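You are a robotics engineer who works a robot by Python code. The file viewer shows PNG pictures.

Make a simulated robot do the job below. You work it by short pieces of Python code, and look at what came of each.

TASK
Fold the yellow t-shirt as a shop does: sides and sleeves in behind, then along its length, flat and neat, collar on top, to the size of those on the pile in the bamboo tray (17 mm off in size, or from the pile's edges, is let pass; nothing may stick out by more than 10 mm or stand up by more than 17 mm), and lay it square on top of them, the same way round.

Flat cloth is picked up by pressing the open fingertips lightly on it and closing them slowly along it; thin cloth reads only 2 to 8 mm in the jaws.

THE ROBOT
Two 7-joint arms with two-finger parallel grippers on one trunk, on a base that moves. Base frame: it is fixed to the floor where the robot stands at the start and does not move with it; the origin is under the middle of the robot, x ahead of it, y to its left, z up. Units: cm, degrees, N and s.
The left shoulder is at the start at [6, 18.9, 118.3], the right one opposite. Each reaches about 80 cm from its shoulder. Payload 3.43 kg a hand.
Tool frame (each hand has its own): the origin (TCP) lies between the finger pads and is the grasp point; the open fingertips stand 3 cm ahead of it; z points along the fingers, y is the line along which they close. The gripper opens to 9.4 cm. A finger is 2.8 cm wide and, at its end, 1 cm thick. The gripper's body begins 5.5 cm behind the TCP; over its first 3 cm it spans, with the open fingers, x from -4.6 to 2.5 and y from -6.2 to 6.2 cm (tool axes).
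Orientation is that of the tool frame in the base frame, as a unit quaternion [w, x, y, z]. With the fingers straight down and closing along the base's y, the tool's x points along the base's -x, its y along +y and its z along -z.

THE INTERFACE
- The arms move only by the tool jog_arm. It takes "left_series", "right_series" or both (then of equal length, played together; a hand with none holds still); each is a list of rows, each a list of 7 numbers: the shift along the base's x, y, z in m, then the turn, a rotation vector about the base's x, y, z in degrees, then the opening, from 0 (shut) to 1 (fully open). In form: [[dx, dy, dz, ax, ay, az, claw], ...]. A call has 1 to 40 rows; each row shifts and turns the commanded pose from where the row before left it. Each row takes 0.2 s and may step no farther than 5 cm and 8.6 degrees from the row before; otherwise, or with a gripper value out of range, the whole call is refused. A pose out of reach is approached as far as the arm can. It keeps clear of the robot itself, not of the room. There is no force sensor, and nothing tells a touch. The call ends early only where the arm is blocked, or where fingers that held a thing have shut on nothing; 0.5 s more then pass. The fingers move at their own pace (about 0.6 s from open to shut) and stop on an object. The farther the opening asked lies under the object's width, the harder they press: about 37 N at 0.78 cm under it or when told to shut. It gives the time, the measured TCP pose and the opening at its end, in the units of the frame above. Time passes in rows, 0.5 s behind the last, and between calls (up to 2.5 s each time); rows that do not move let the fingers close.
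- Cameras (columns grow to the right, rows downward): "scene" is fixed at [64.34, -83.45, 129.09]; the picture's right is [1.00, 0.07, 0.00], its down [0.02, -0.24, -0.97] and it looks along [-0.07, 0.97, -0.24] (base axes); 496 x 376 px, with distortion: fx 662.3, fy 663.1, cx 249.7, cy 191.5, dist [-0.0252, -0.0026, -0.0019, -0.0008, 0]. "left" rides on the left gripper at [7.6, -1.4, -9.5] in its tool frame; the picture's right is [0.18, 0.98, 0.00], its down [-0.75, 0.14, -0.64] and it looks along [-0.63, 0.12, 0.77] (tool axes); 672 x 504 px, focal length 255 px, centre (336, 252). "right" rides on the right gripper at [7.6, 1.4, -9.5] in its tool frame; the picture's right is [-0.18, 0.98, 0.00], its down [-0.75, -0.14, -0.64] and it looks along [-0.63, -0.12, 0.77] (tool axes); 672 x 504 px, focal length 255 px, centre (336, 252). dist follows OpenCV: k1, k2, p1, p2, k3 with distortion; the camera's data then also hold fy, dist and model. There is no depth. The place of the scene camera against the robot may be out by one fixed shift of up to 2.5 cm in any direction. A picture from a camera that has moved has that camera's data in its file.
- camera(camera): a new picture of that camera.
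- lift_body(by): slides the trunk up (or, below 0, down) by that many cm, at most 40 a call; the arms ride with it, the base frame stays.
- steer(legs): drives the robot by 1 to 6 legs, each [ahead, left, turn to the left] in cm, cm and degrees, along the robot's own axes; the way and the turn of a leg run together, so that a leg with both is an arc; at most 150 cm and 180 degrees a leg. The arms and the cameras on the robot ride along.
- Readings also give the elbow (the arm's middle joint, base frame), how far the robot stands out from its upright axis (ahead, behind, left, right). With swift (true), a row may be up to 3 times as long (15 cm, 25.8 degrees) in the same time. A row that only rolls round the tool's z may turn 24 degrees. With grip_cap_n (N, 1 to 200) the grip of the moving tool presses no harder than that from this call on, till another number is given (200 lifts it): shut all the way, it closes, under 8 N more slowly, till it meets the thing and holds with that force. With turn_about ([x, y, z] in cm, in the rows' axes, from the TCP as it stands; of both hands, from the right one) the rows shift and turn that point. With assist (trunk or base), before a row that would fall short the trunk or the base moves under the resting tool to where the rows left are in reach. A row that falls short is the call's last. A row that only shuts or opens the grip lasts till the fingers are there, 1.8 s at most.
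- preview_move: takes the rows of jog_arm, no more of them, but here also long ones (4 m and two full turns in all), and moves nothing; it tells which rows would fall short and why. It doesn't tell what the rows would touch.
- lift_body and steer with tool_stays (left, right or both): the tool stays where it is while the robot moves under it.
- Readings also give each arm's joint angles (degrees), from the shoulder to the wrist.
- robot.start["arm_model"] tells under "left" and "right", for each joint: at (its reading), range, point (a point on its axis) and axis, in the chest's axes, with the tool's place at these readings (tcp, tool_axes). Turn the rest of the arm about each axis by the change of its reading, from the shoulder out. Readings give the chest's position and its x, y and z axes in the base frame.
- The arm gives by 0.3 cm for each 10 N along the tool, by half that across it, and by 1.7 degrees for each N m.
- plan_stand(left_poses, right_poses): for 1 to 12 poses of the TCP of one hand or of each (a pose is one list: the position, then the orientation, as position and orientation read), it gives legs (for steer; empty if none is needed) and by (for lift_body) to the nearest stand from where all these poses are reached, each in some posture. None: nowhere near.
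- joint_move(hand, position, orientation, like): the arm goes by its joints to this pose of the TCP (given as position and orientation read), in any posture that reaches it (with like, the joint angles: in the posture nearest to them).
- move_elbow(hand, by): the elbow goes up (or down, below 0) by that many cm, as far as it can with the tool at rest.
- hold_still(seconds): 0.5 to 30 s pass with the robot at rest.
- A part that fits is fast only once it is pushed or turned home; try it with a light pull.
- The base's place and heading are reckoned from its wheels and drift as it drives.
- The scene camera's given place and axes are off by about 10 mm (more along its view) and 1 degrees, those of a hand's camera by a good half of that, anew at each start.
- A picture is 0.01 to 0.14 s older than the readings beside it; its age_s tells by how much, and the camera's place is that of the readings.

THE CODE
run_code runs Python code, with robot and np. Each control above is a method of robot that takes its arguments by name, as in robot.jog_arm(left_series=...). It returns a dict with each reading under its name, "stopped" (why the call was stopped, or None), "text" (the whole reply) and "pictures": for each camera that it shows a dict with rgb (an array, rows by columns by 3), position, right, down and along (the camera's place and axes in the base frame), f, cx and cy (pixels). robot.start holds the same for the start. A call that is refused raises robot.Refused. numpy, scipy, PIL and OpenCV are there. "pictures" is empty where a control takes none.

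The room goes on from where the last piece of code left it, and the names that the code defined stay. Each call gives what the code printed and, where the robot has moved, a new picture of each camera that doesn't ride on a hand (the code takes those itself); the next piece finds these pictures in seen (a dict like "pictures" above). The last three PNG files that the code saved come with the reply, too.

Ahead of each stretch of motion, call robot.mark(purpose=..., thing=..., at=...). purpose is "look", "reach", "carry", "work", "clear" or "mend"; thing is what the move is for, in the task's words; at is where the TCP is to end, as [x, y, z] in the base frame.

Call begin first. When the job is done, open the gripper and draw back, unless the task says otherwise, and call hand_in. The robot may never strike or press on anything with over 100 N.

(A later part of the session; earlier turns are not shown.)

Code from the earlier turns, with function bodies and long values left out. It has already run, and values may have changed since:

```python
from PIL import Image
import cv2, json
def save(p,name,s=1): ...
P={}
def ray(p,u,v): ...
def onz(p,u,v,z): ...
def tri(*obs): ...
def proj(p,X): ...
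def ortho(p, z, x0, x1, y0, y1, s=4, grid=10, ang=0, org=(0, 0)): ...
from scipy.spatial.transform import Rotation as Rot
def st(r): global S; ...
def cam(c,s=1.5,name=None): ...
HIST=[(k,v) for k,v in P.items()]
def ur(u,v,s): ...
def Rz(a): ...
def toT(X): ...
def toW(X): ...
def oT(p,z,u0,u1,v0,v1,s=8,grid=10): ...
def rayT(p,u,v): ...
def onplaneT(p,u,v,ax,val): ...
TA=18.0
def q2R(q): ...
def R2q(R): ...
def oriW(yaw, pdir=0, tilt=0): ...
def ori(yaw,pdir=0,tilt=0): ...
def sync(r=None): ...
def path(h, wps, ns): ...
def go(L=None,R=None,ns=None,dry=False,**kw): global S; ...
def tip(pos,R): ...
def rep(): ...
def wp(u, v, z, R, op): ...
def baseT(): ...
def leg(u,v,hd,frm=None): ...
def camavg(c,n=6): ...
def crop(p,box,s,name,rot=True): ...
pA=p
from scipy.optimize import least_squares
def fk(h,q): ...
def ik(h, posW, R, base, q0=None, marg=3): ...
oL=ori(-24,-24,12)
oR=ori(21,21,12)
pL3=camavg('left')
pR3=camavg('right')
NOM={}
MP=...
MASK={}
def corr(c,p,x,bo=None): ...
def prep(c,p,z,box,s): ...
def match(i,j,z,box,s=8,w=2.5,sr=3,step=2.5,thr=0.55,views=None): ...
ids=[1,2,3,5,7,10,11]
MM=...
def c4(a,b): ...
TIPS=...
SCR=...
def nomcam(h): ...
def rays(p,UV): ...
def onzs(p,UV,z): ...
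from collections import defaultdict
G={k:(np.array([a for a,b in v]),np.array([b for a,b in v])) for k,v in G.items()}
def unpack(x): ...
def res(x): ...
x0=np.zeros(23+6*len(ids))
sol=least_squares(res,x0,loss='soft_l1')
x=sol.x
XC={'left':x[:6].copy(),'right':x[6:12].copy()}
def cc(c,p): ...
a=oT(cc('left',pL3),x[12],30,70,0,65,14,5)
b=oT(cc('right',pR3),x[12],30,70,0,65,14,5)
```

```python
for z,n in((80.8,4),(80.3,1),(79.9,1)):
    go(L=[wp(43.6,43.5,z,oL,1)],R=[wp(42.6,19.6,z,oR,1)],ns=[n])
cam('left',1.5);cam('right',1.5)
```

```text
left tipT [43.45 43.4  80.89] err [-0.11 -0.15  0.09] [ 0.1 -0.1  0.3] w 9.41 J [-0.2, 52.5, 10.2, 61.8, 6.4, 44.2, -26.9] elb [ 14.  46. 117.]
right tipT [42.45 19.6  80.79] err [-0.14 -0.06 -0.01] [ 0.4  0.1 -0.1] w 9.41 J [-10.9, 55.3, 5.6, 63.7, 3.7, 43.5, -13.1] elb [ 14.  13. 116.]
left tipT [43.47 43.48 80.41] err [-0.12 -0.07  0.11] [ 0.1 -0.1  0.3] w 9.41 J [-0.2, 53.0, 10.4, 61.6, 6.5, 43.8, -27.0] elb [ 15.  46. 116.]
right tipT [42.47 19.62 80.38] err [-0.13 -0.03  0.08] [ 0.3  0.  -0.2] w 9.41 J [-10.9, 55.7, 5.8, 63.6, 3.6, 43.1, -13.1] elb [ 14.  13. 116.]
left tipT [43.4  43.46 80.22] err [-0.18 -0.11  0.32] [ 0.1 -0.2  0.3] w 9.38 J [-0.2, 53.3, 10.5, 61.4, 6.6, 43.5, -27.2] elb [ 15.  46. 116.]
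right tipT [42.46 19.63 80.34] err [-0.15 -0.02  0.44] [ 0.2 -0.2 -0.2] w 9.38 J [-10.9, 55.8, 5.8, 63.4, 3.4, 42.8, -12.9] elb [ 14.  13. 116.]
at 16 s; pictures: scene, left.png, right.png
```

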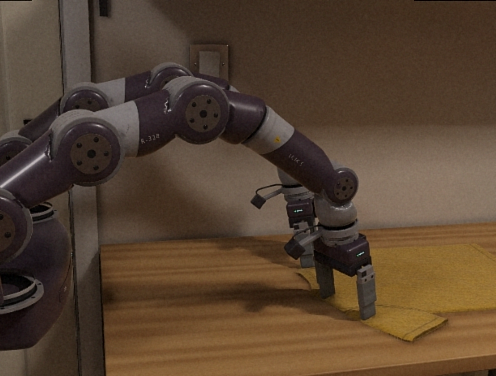

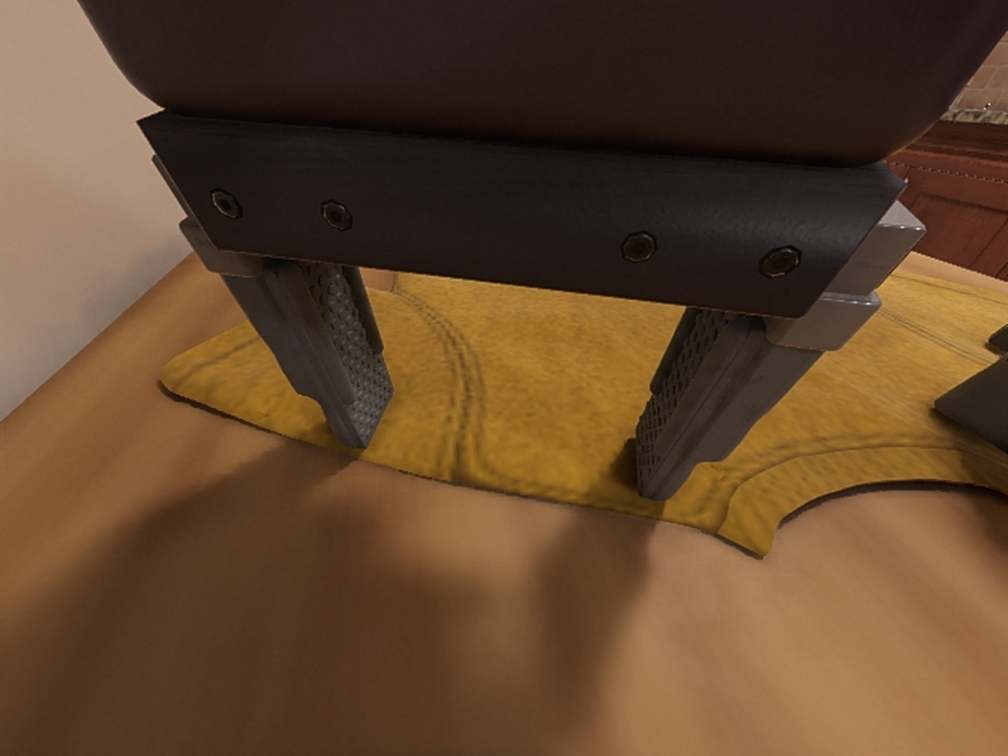

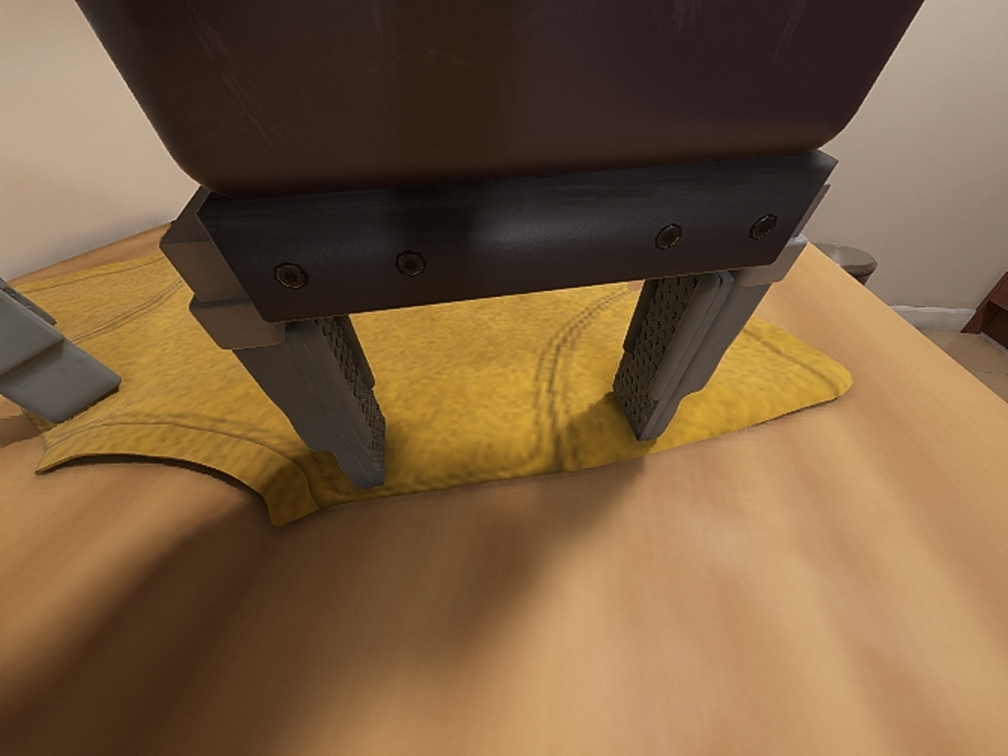

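```python
robot.mark(purpose='work',thing='yellow t-shirt',at=list(wp(10,39,80,oL,1)[0].round(1)))
go(L=[wp(35.6,42.5,79.95,oL,1)],R=[wp(34.6,18.6,80.05,oR,1)],ns=[7])
cam('left',1.5);cam('right',1.5)
```

```text
left tipT [35.53 42.42 80.21] err [-0.04 -0.1   0.26] [-0.1 -0.1 -0. ] w 9.38 J [-1.5, 36.0, 20.3, 82.8, 9.0, 29.9, -29.1] elb [ 11.  45. 122.]
right tipT [34.6  18.58 80.4 ] err [-0.   -0.03  0.35] [ 0.2 -0.2 -0.2] w 9.41 J [-11.4, 38.5, 15.2, 85.9, 4.6, 28.3, -14.0] elb [ 10.  13. 122.]
at 18 s; pictures: scene, left.png, right.png
```

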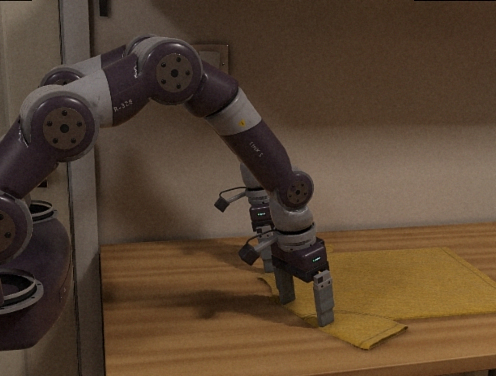

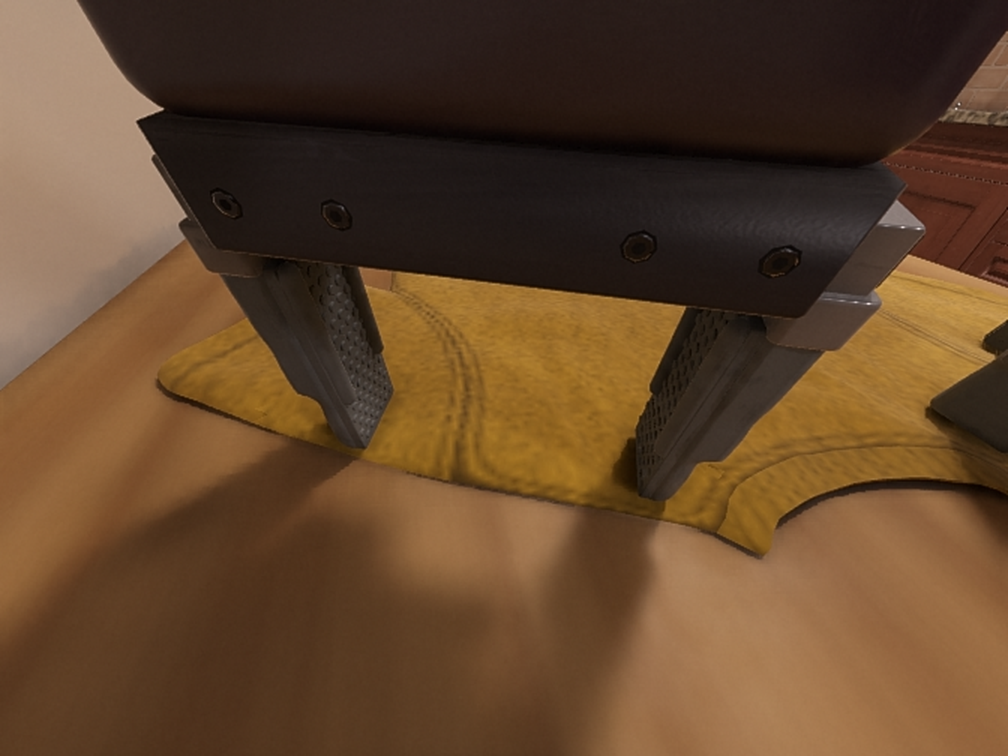

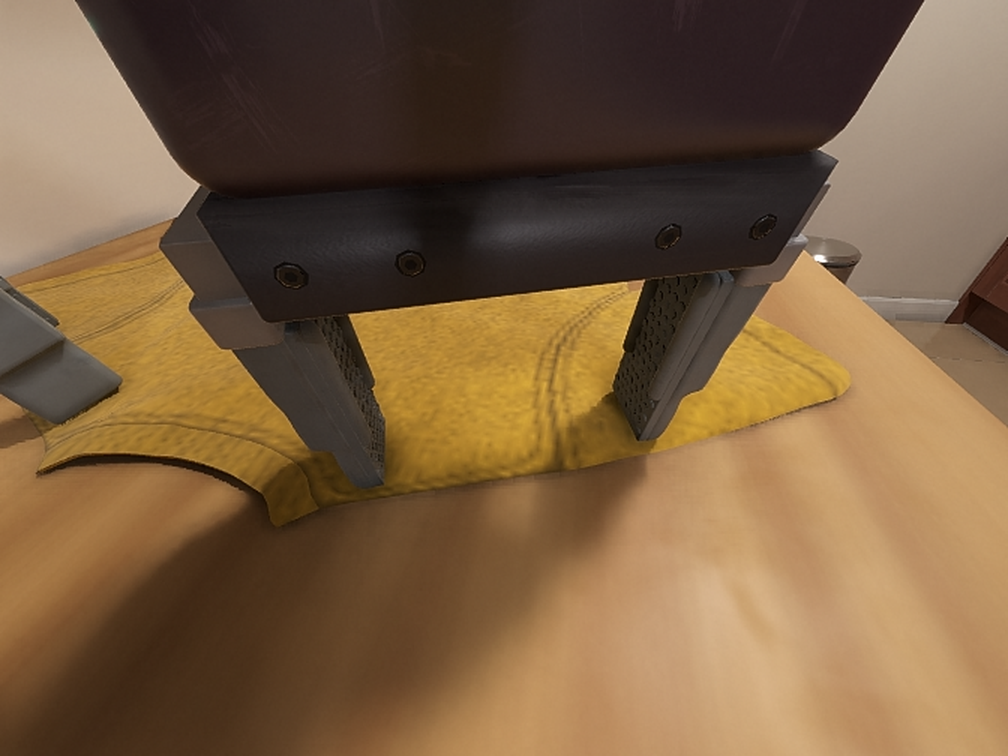

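```python
r=go(L=[wp(8.6,39.5,80.0,oL,1)],R=[wp(7.6,15.6,80.1,oR,1)],ns=[16])
cam('left',1.5);cam('right',1.5)
```

```text
preview: left hand would fall short: row 16 (row 16: the arm would meet the robot's body; short by 0.4 cm and 0.0 degrees; the last pose is in reach with the trunk moved by -5.0 cm; with assist the robot looks for a place from which the rows are in reach)
right hand would fall short: row 15, 16 (row 15: the arm would meet the robot's body; short by 0.3 cm and 0.0 degrees; the last pose is in reach with the trunk moved by -5.0 cm; with assist the robot looks for a place from which the rows are in reach)
at 18 s; pictures: scene, left.png, right.png
```

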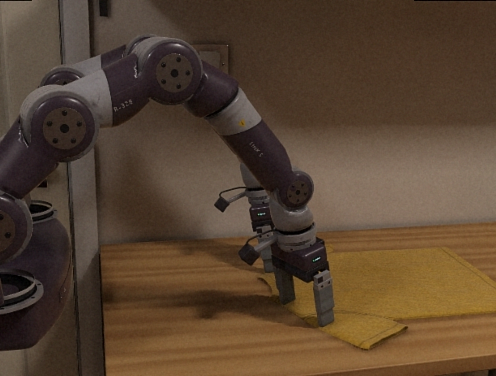

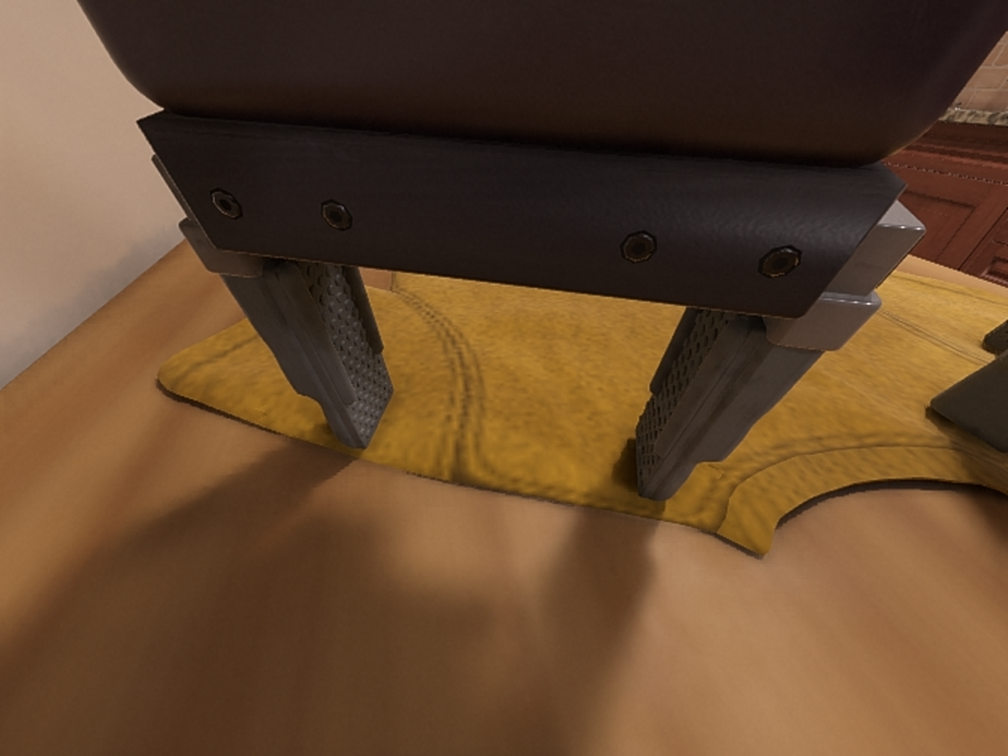

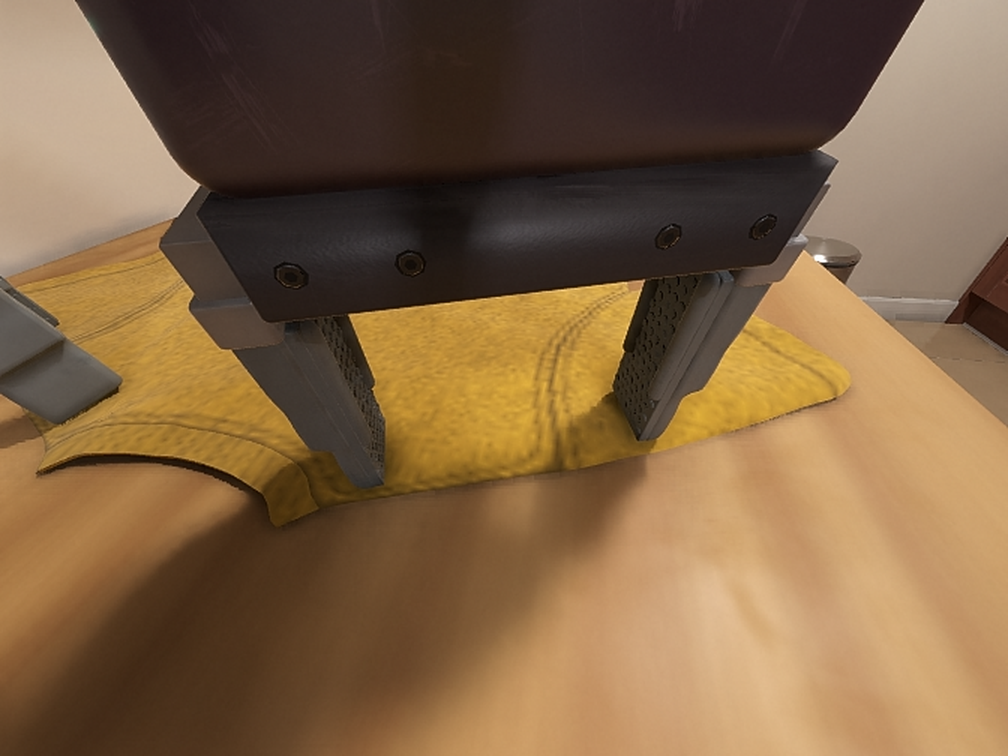

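```python
oL2=ori(-24,-24,4);oR2=ori(21,21,4)
r=go(L=[wp(8.8,39.5,79.82,oL2,1)],R=[wp(7.8,15.6,79.92,oR2,1)],ns=[16])
cam('left',1.5);cam('right',1.5)
```

```text
left tipT [ 8.68 39.41 80.15] err [-0.1  -0.12  0.33] [-0.1 -0.2  0. ] w 9.41 J [-15.4, 4.3, 31.8, 133.1, 6.0, 6.7, -13.8] elb [ -1.  43. 130.]
right tipT [ 7.7  15.56 80.2 ] err [-0.09 -0.09  0.28] [ 0.3 -0.3 -0.1] w 9.41 J [-18.4, 2.3, 33.7, 132.9, 2.2, 6.6, -5.5] elb [ -2.  12. 130.]
at 21 s; pictures: scene, left.png, right.png
```

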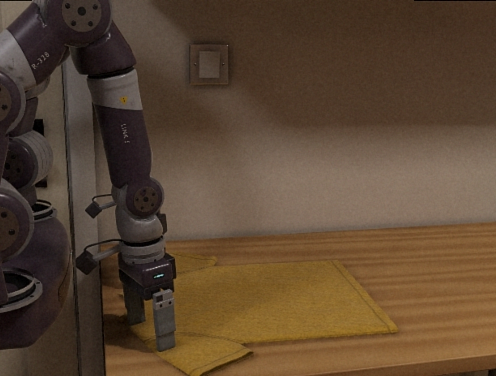

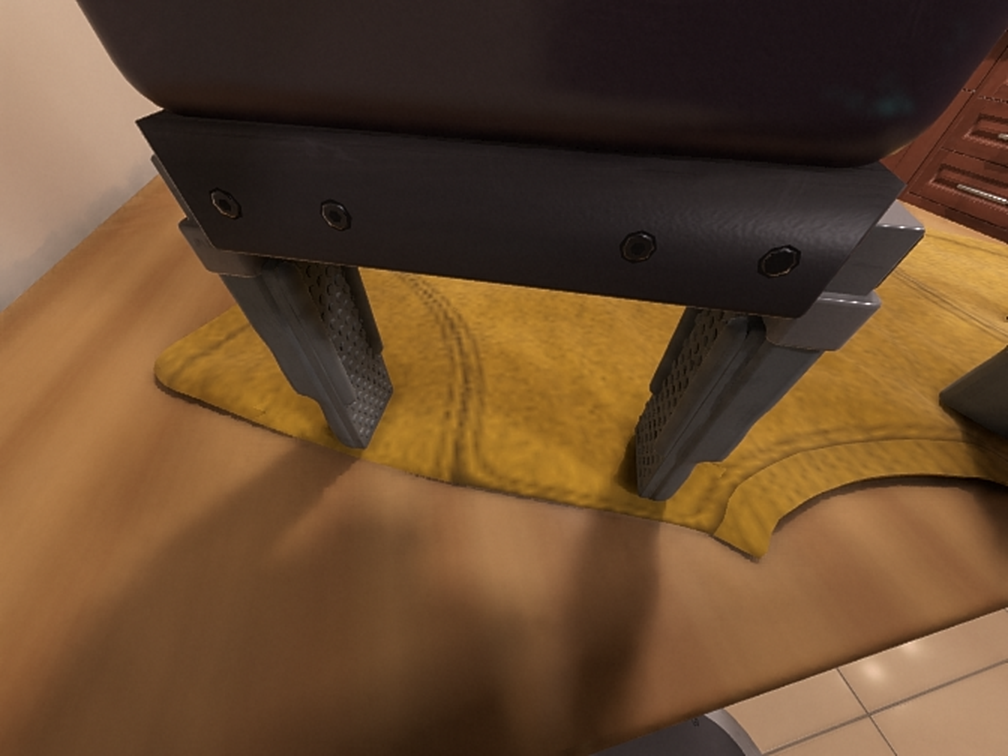

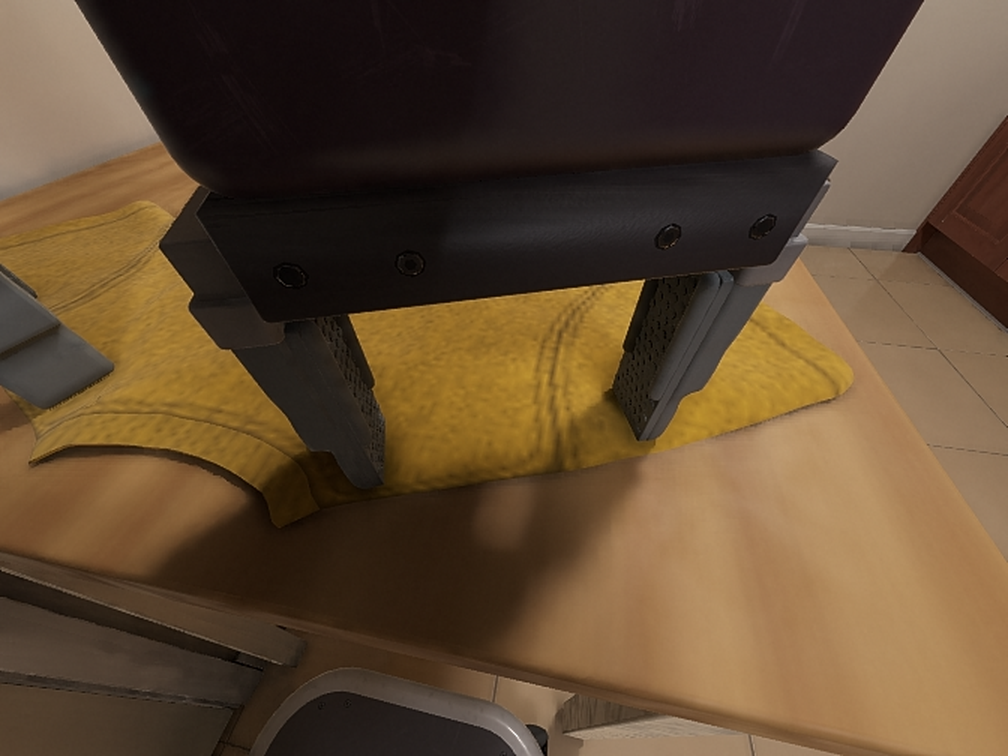

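```python
robot.mark(purpose='clear',thing='yellow t-shirt',at=list(wp(15,40,96,ori(0,0,10),1)[0].round(1)))
r=go(L=[wp(9.2,39.5,83,oL2,1),wp(15,40,96,ori(0,0,12),1)],R=[wp(8.2,15.6,83,oR2,1),wp(15,10,98,ori(0,0,20),1)],ns=[2,6])
def look(c,n=4): return cc(c,camavg(c,n))
pl=look('left');pr=look('right');iA=len(HIST)
a=oT(pl,80.3,-5,55,-5,60,12,5);b=oT(pr,80.3,-5,55,-5,60,12,5)
Image.fromarray(np.hstack([a,b])).save('o1.png')
```

```text
left tipT [14.97 39.95 96.07] err [-0.01 -0.05  0.07] [-0.1  0.   0.2] w 9.41 J [-13.8, -8.8, 12.4, 127.4, -4.8, 37.5, 18.2] elb [-12.  46. 134.]
right tipT [14.91  9.97 97.96] err [-0.08 -0.07 -0.04] [ 0.2 -0.  -0.1] w 9.41 J [-4.7, -17.2, 13.9, 131.6, -2.3, 31.6, 5.7] elb [-17.   8. 134.]
at 24 s; pictures: scene, o1.png
```

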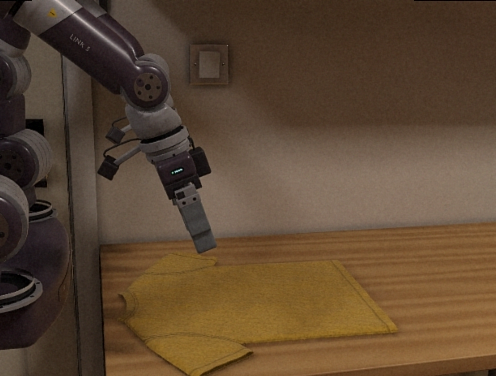

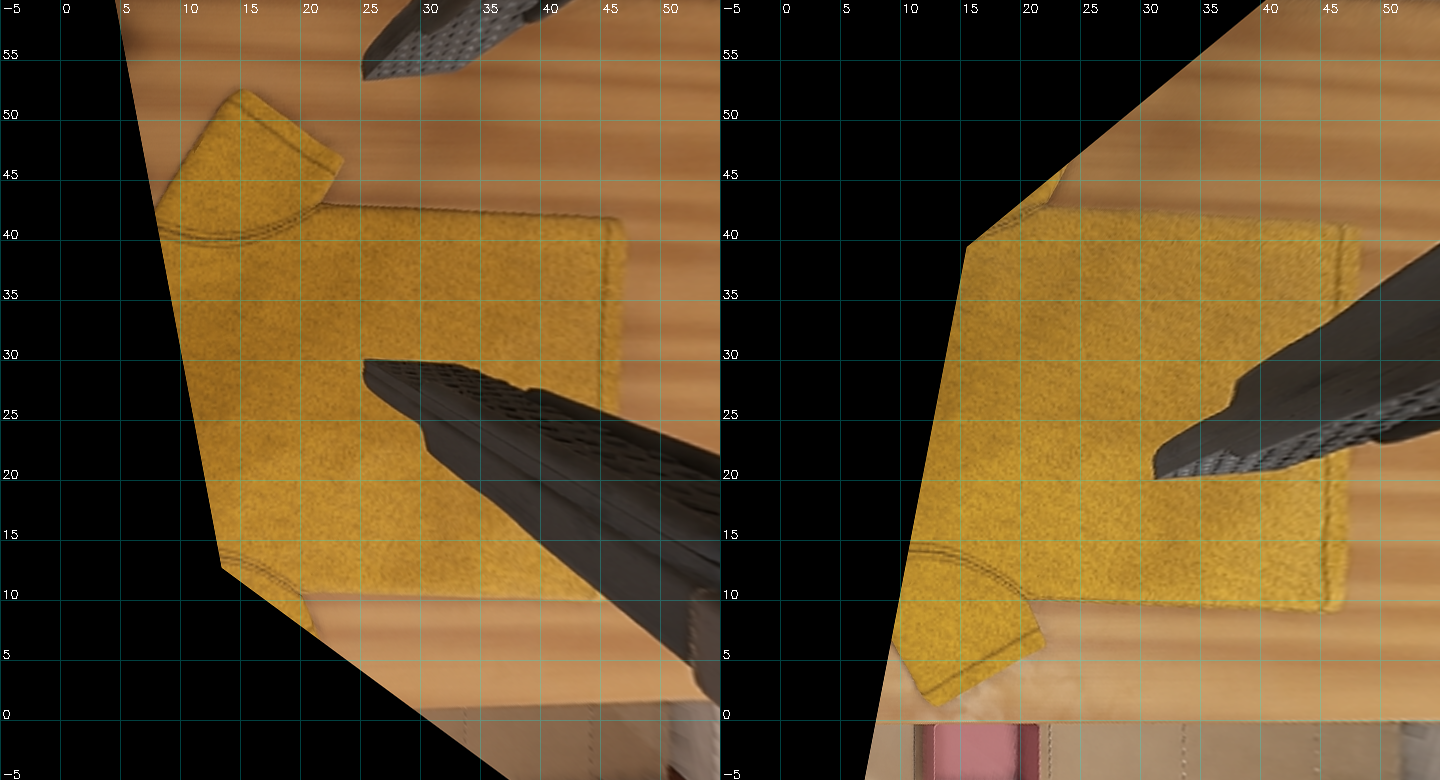

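```python
def legs(pts):
    cur=list(S['robot x, y, heading']);out=[]
    for u,v,hd in pts:
        out.append(leg(u,v,hd,cur));cur=[*toW([u,v]),hd+TA]
    return out
LG=legs([(-28.5,24,0),(-28.5,3.5,0),(3,-29,90),(13,-31,90)]);print(np.round(LG,1))
robot.mark(purpose='reach',thing='yellow t-shirt',at=list(toW([16,4,99]).round(1)))
st(robot.steer(legs=LG)); sync(); rep(); print(baseT(),S['stands out'])
pl=look('left');pr=look('right')
a=oT(pl,80.3,-5,55,-5,60,12,5);b=oT(pr,80.3,-5,55,-5,60,12,5)
Image.fromarray(np.hstack([a,b])).save('o1.png')
a=oT(pl,0,-30,60,-50,40,8,10);b=oT(pr,0,-30,60,-50,40,8,10)
Image.fromarray(np.hstack([a,b])).save('o2.png')
```

```text
[[ -8.   -3.7   1.1]
 [ -0.  -20.5   0. ]
 [ -0.8 -50.3  90. ]
 [ -2.  -10.    0. ]]
{'stopped': None, 't': 31.6, 'left_position': [37.6, -4.62, 99.0], 'left_orientation': [-0.06, 0.82, -0.563, -0.086], 'left_gripper_width': 9.41, 'right_position': [65.75, 5.75, 100.78], 'right_orientation': [-0.097, 0.811, -0.558, -0.146], 'right_gripper_width': 9.41, 'robot x, y, heading': [61.77, -32.11, 110.3], 'chest position': [61.65, -32.22, 102.86]}
left tipT [-0.82  3.7  96.07] err [0. 0. 0.] [0. 0. 0.] w 9.41 J [-13.9, -8.9, 12.4, 127.5, -4.8, 37.4, 18.4] elb [ -5. -23. 134.]
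right tipT [29.12  5.27 97.96] err [0. 0. 0.] [0. 0. 0.] w 9.41 J [-4.6, -17.2, 13.8, 131.7, -2.2, 31.6, 5.6] elb [ 32. -26. 134.]
(array([ 13.7, -30.5]), 92.3) [38.0, 26.0, 27.0, 26.0]
at 32 s; pictures: scene, o1.png, o2.png
```

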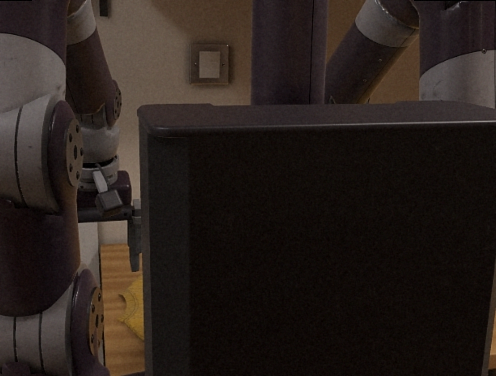

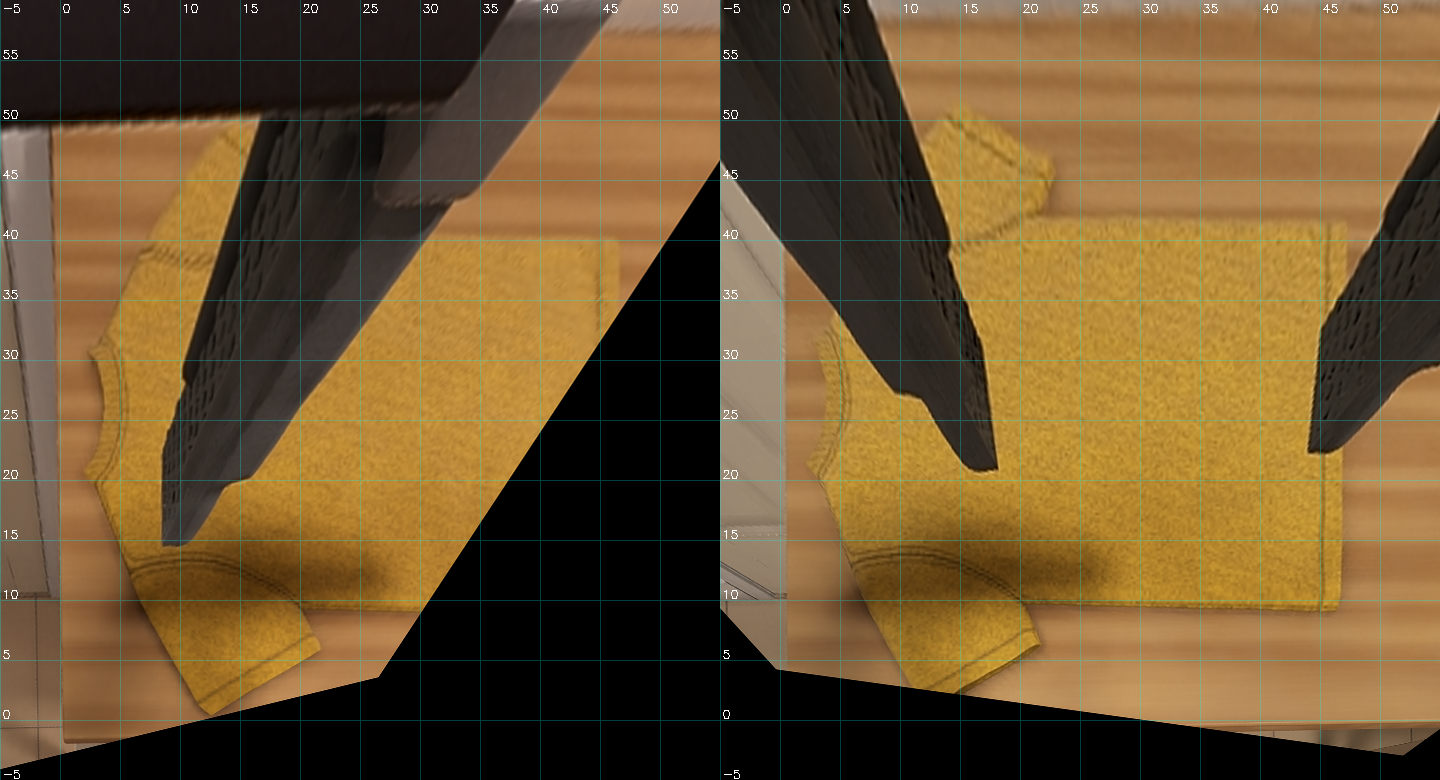

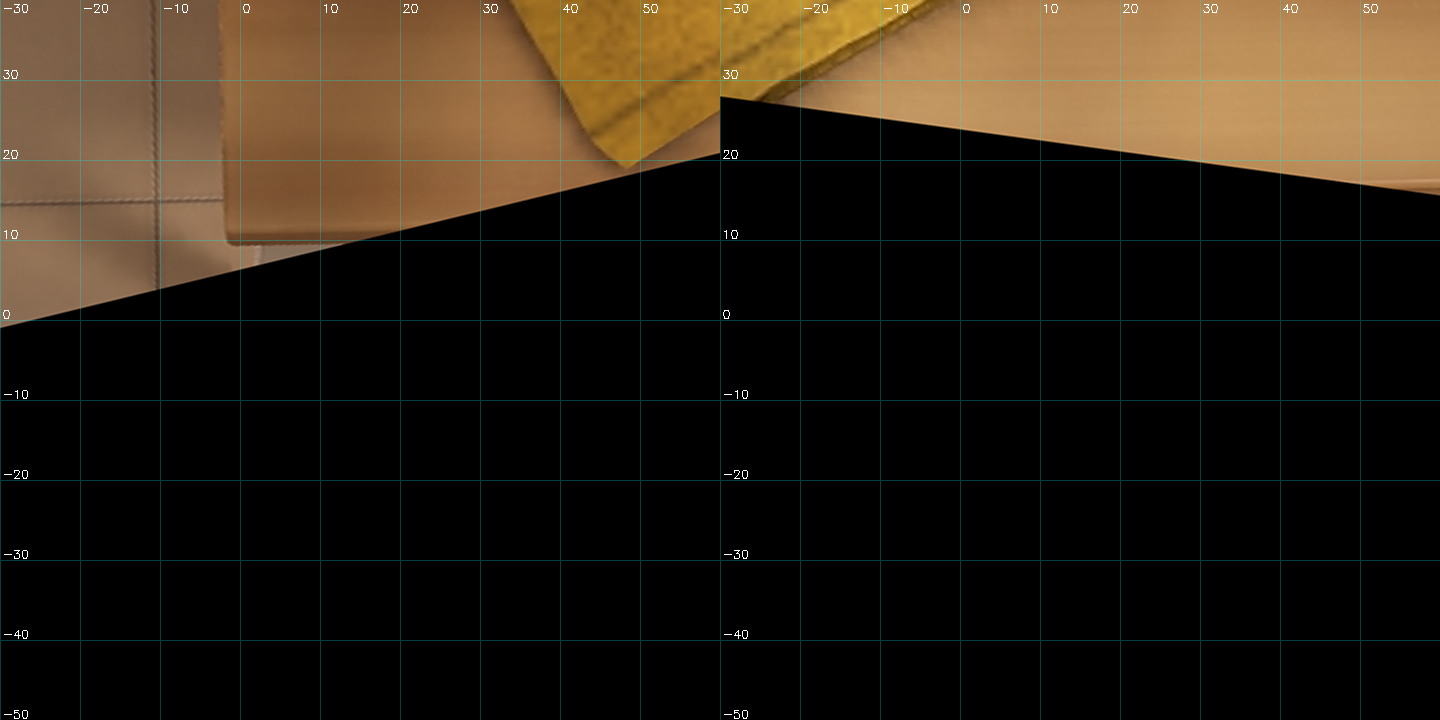

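```python
B=(13.7,-30.5,92.3,110.8)
for tilt in(55,65,75):
  for z in(105,110,115,120):
    best=None
    for r in np.arange(60,84,1.):
        R=ori(204,24,tilt);w=wp(32.4+r*np.cos(np.radians(24)),-23.8+r*np.sin(np.radians(24)),z,R,1)
        e,q,pts=ik('right',w[0],w[1],B,q0=np.array([68,40,10,50,0,0,110.]))
        if e<0.1:best=(r,q.round(0),toT(w[0]+R.apply(NOM['right'][0])).round(0))
    print(tilt,z,best)
print(ik('right',*wp(45,10,80,ori(180),1)[:2],B)[:2],ik('left',*wp(16,4,80,ori(30),1)[:2],B)[:2])
```

```text
55 105 (np.float64(68.0), array([ 68.,  44.,   0.,  81.,  36.,  -0., 144.]), array([ 90.,   0., 118.]))
55 110 (np.float64(64.0), array([ 68.,  39., -12.,  97.,  11.,   1., 169.]), array([ 86.,  -1., 123.]))
55 115 None
55 120 None
65 105 (np.float64(77.0), array([ 68.,  67., -12.,  59.,  11.,   0., 169.]), array([ 96.,   3., 117.]))
65 110 (np.float64(74.0), array([ 68.,  50.,   1.,  64.,  35.,  -0., 145.]), array([ 93.,   2., 122.]))
65 115 (np.float64(71.0), array([ 68.,  47., -12.,  79.,  11.,   1., 169.]), array([ 90.,   1., 127.]))
65 120 (np.float64(65.0), array([ 68.,  33., -12.,  93.,  11.,   1., 169.]), array([ 85.,  -2., 132.]))
75 105 (np.float64(81.0), array([ 68.,  71.,  10.,  23.,  35.,  -0., 145.]), array([ 98.,   4., 116.]))
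75 110 (np.float64(80.0), array([ 68.,  63.,   9.,  33.,  35.,  -0., 145.]), array([ 97.,   3., 121.]))
75 115 (np.float64(79.0), array([ 68.,  65., -12.,  51.,  11.,   1., 169.]), array([ 96.,   3., 126.]))
75 120 (np.float64(76.0), array([ 68.,  55., -12.,  62.,  11.,   1., 169.]), array([ 93.,   2., 131.]))
(0.00015663413553740598, array([  22.70122366,   31.28824448,   33.64985558,   96.29205653,   -0.16970658,   18.7968496 , -110.24239416])) (0.0001121441768097377, array([-38.29581988,  31.48858603,  33.65214775,  95.77660128,   0.18338036,  19.07938637, -24.17187023]))
at 32 s; pictures: none, as the robot has not moved
```

```python
robot.mark(purpose='look',thing='pile in the bamboo tray',at=list(toW([96,5,110]).round(1)))
st(robot.lift_body(by=8)); sync()
Rm=ori(135,40,35);Rl=ori(175,24,62)
W=[wp(62,6,107,Rm,1),wp(97,5,109,Rl,1)]
go(R=W,ns=[8,9],dry=True)
```

```text
{'stopped': None, 't': 33.1, 'left_position': [37.52, -4.57, 106.89], 'left_orientation': [-0.059, 0.821, -0.562, -0.085], 'left_gripper_width': 9.41, 'right_position': [65.66, 5.76, 108.66], 'right_orientation': [-0.097, 0.811, -0.558, -0.145], 'right_gripper_width': 9.41, 'robot x, y, heading': [61.78, -32.11, 110.3], 'chest position': [61.55, -32.23, 110.85]}
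preview: every row is in reach
at 33 s; pictures: scene
```

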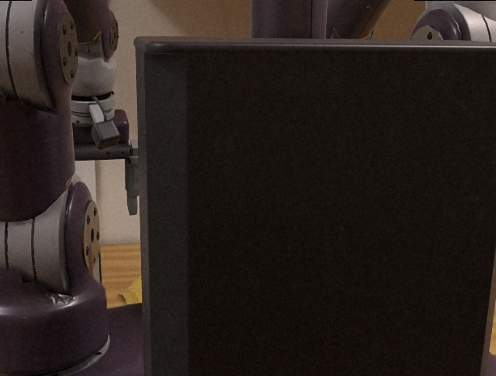

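```python
pl0=look('left');pr0=look('right')
go(R=W,ns=[8,9])
pp=look('right',8)
Image.fromarray(pp['rgb']).resize((1344,1008),Image.LANCZOS).save('right.png')
Image.fromarray(oT(pp,85,95,140,-10,35,22,5)).save('o1.png')
```

```text
left tipT [ -0.72   3.77 104.05] err [0.15 0.05 0.09] [ 0.2  0.  -0.2] w 9.41 J [-13.7, -11.1, 16.7, 125.3, -4.6, 37.5, 17.9] elb [ -5. -23. 142.]
right tipT [ 97.09   4.97 108.91] err [ 0.11  0.   -0.07] [-0.3  0.5  0.3] w 9.41 J [68.4, 38.8, 14.4, 65.3, -69.0, -0.4, -82.2] elb [ 55. -14. 130.]
at 37 s; pictures: scene, right.png, o1.png
```

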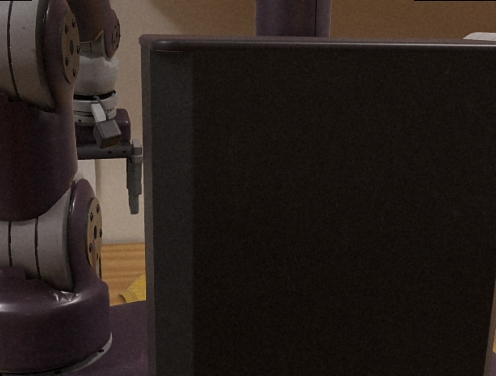

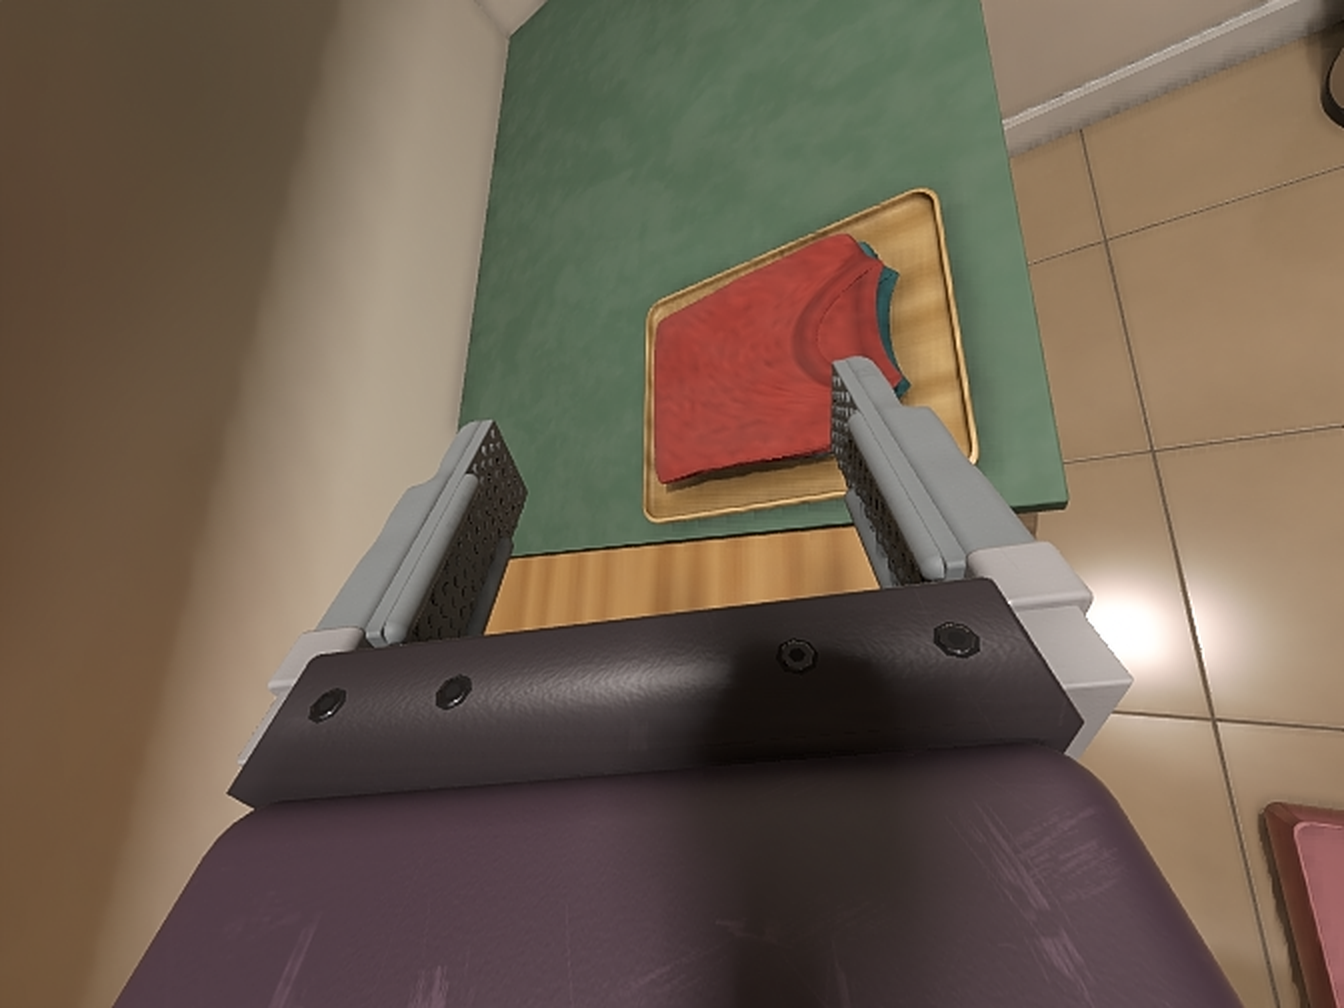

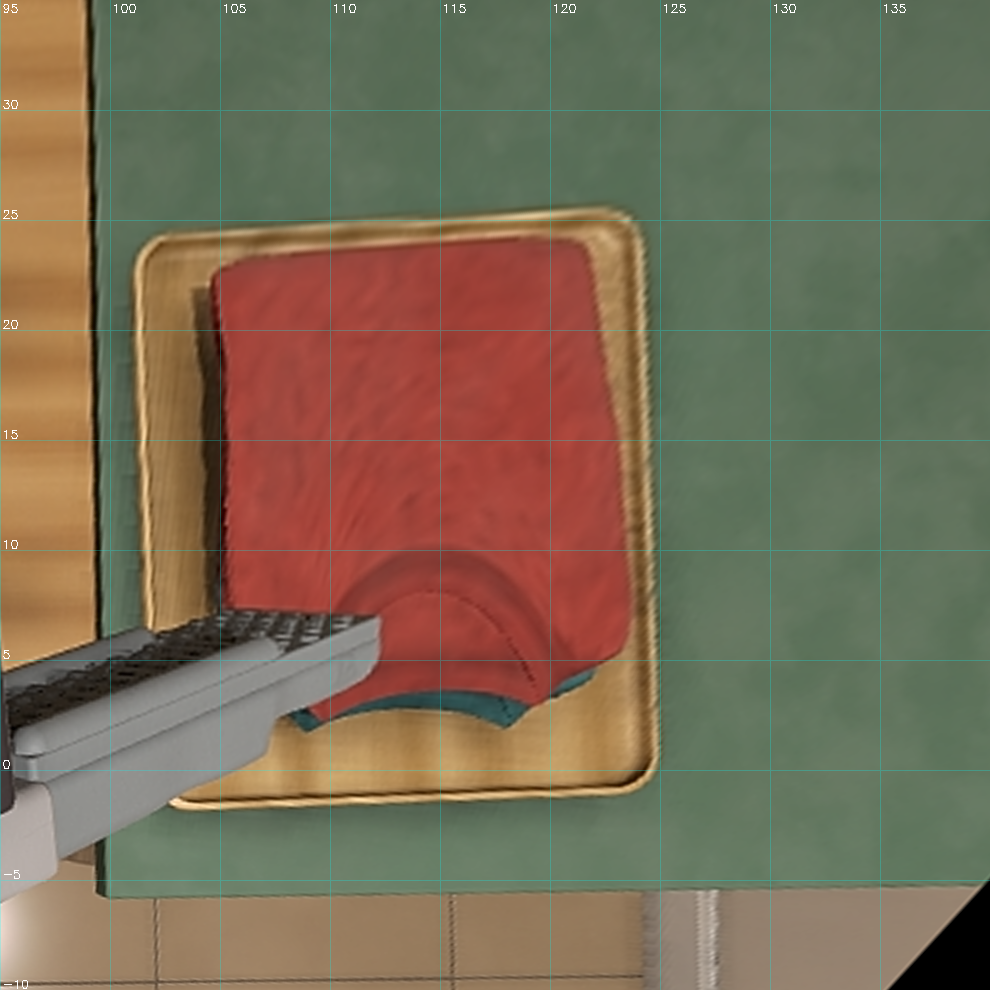

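```python
pa=cc('right',pA)
def cr(a,b): return 671-(265+(a+0.5)/12-0.5),503-(195+(b+0.5)/12-0.5)
for nm,uv,u in [('top near edge',(500,272),105.3),('top near L',(285,305),105),('top near R',(800,238),105.5),('far edge',(500,168),124),('rim near',(500,395),103),('tray foot',(500,420),103),('table end',(500,448),100),('red low',(500,325),105),('L end',(243,260),110),('R end',(862,300),108)]:
    print(nm,onplaneT(pa,*cr(*uv),0,u))
print(toT(pp['position']))
Image.fromarray(oT(pp,80,95,140,-10,35,22,5)).save('o1.png')
```

```text
top near edge [105.3  14.9  83. ]
top near L [105.   21.9  82.9]
top near R [105.5   4.8  82.9]
far edge [124.   13.6  82.6]
rim near [103.   15.5  79.6]
tray foot [103.   15.6  78.7]
table end [100.   15.8  78.7]
red low [105.   15.1  81.4]
L end [110.   23.2  83.4]
R end [108.    2.5  79.9]
[ 91.27209394  -3.28852168 120.00643993]
at 37 s; pictures: o1.png
```

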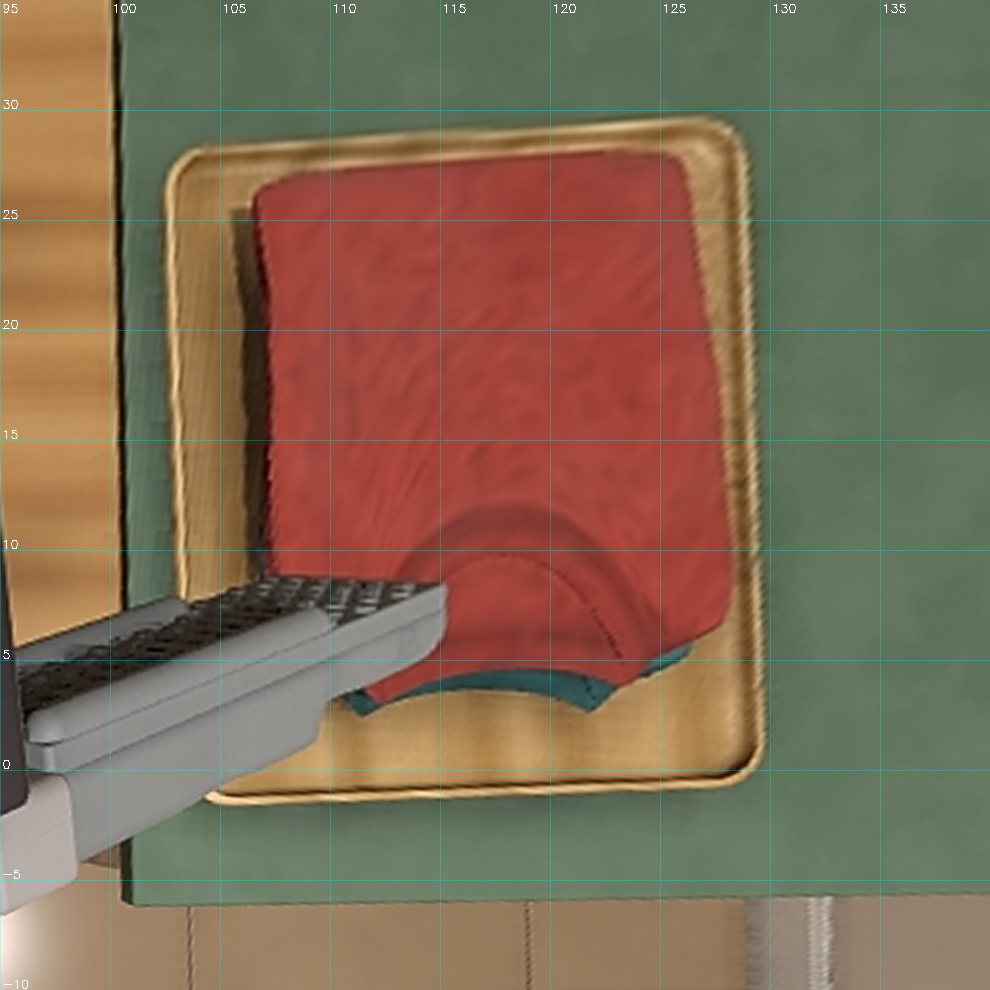

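```python
a=oT(pl0,80.3,-5,55,-5,60,12,5);b=oT(pr0,80.3,-5,55,-5,60,12,5)
Image.fromarray(np.hstack([a,b])).save('o1.png')
OP=4.2/9.41
oL=ori(29);oR=ori(178)
nL=np.array([-np.sin(np.radians(29)),np.cos(np.radians(29))])
cL=np.array([16.4,3.05])+nL*1.0; cR=np.array([44.6,9.2+1.0])
robot.mark(purpose='reach',thing='near sleeve and hem of the yellow t-shirt',at=list(toW([*cL,83]).round(1)))
go(L=[wp(7,4,96,ori(60,90,5),0.7),wp(*cL,83.5,oL,OP)],R=[wp(68,8,100,ori(177,24,30),0.7),wp(*cR,83.5,oR,OP)],ns=[9,9])
pl=look('left');pr=look('right')
def raw(name='lr.png',s=1.5,box=(110,130,560,450)):
    ims=[Image.fromarray(P[c]['rgb']).rotate(180).crop(box) for c in('left','right')]
    w,h=ims[0].size;c=Image.new('RGB',(2*w,h));c.paste(ims[0],(0,0));c.paste(ims[1],(w,0));c.resize((int(2*w*s),int(h*s)),Image.LANCZOS).save(name)
raw()
a=oT(pl,80.3,5,30,-5,20,28,2);b=oT(pr,80.3,30,55,-5,20,28,2)
Image.fromarray(np.hstack([a,b])).save('o2.png')
```

```text
left tipT [15.87  3.85 83.67] err [-0.02 -0.08  0.17] [-0.1 -0.  -0.1] w 4.13 J [-38.6, 30.4, 24.8, 103.5, 0.1, 21.2, -24.9] elb [  8.  -7. 131.]
right tipT [44.64 10.13 83.72] err [ 0.05 -0.06  0.22] [ 0.1 -0.1 -0. ] w 4.2 J [22.4, 36.1, 13.8, 110.6, -0.2, 19.3, -107.9] elb [ 40.  -2. 132.]
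at 42 s; pictures: scene, o1.png, lr.png, o2.png
```

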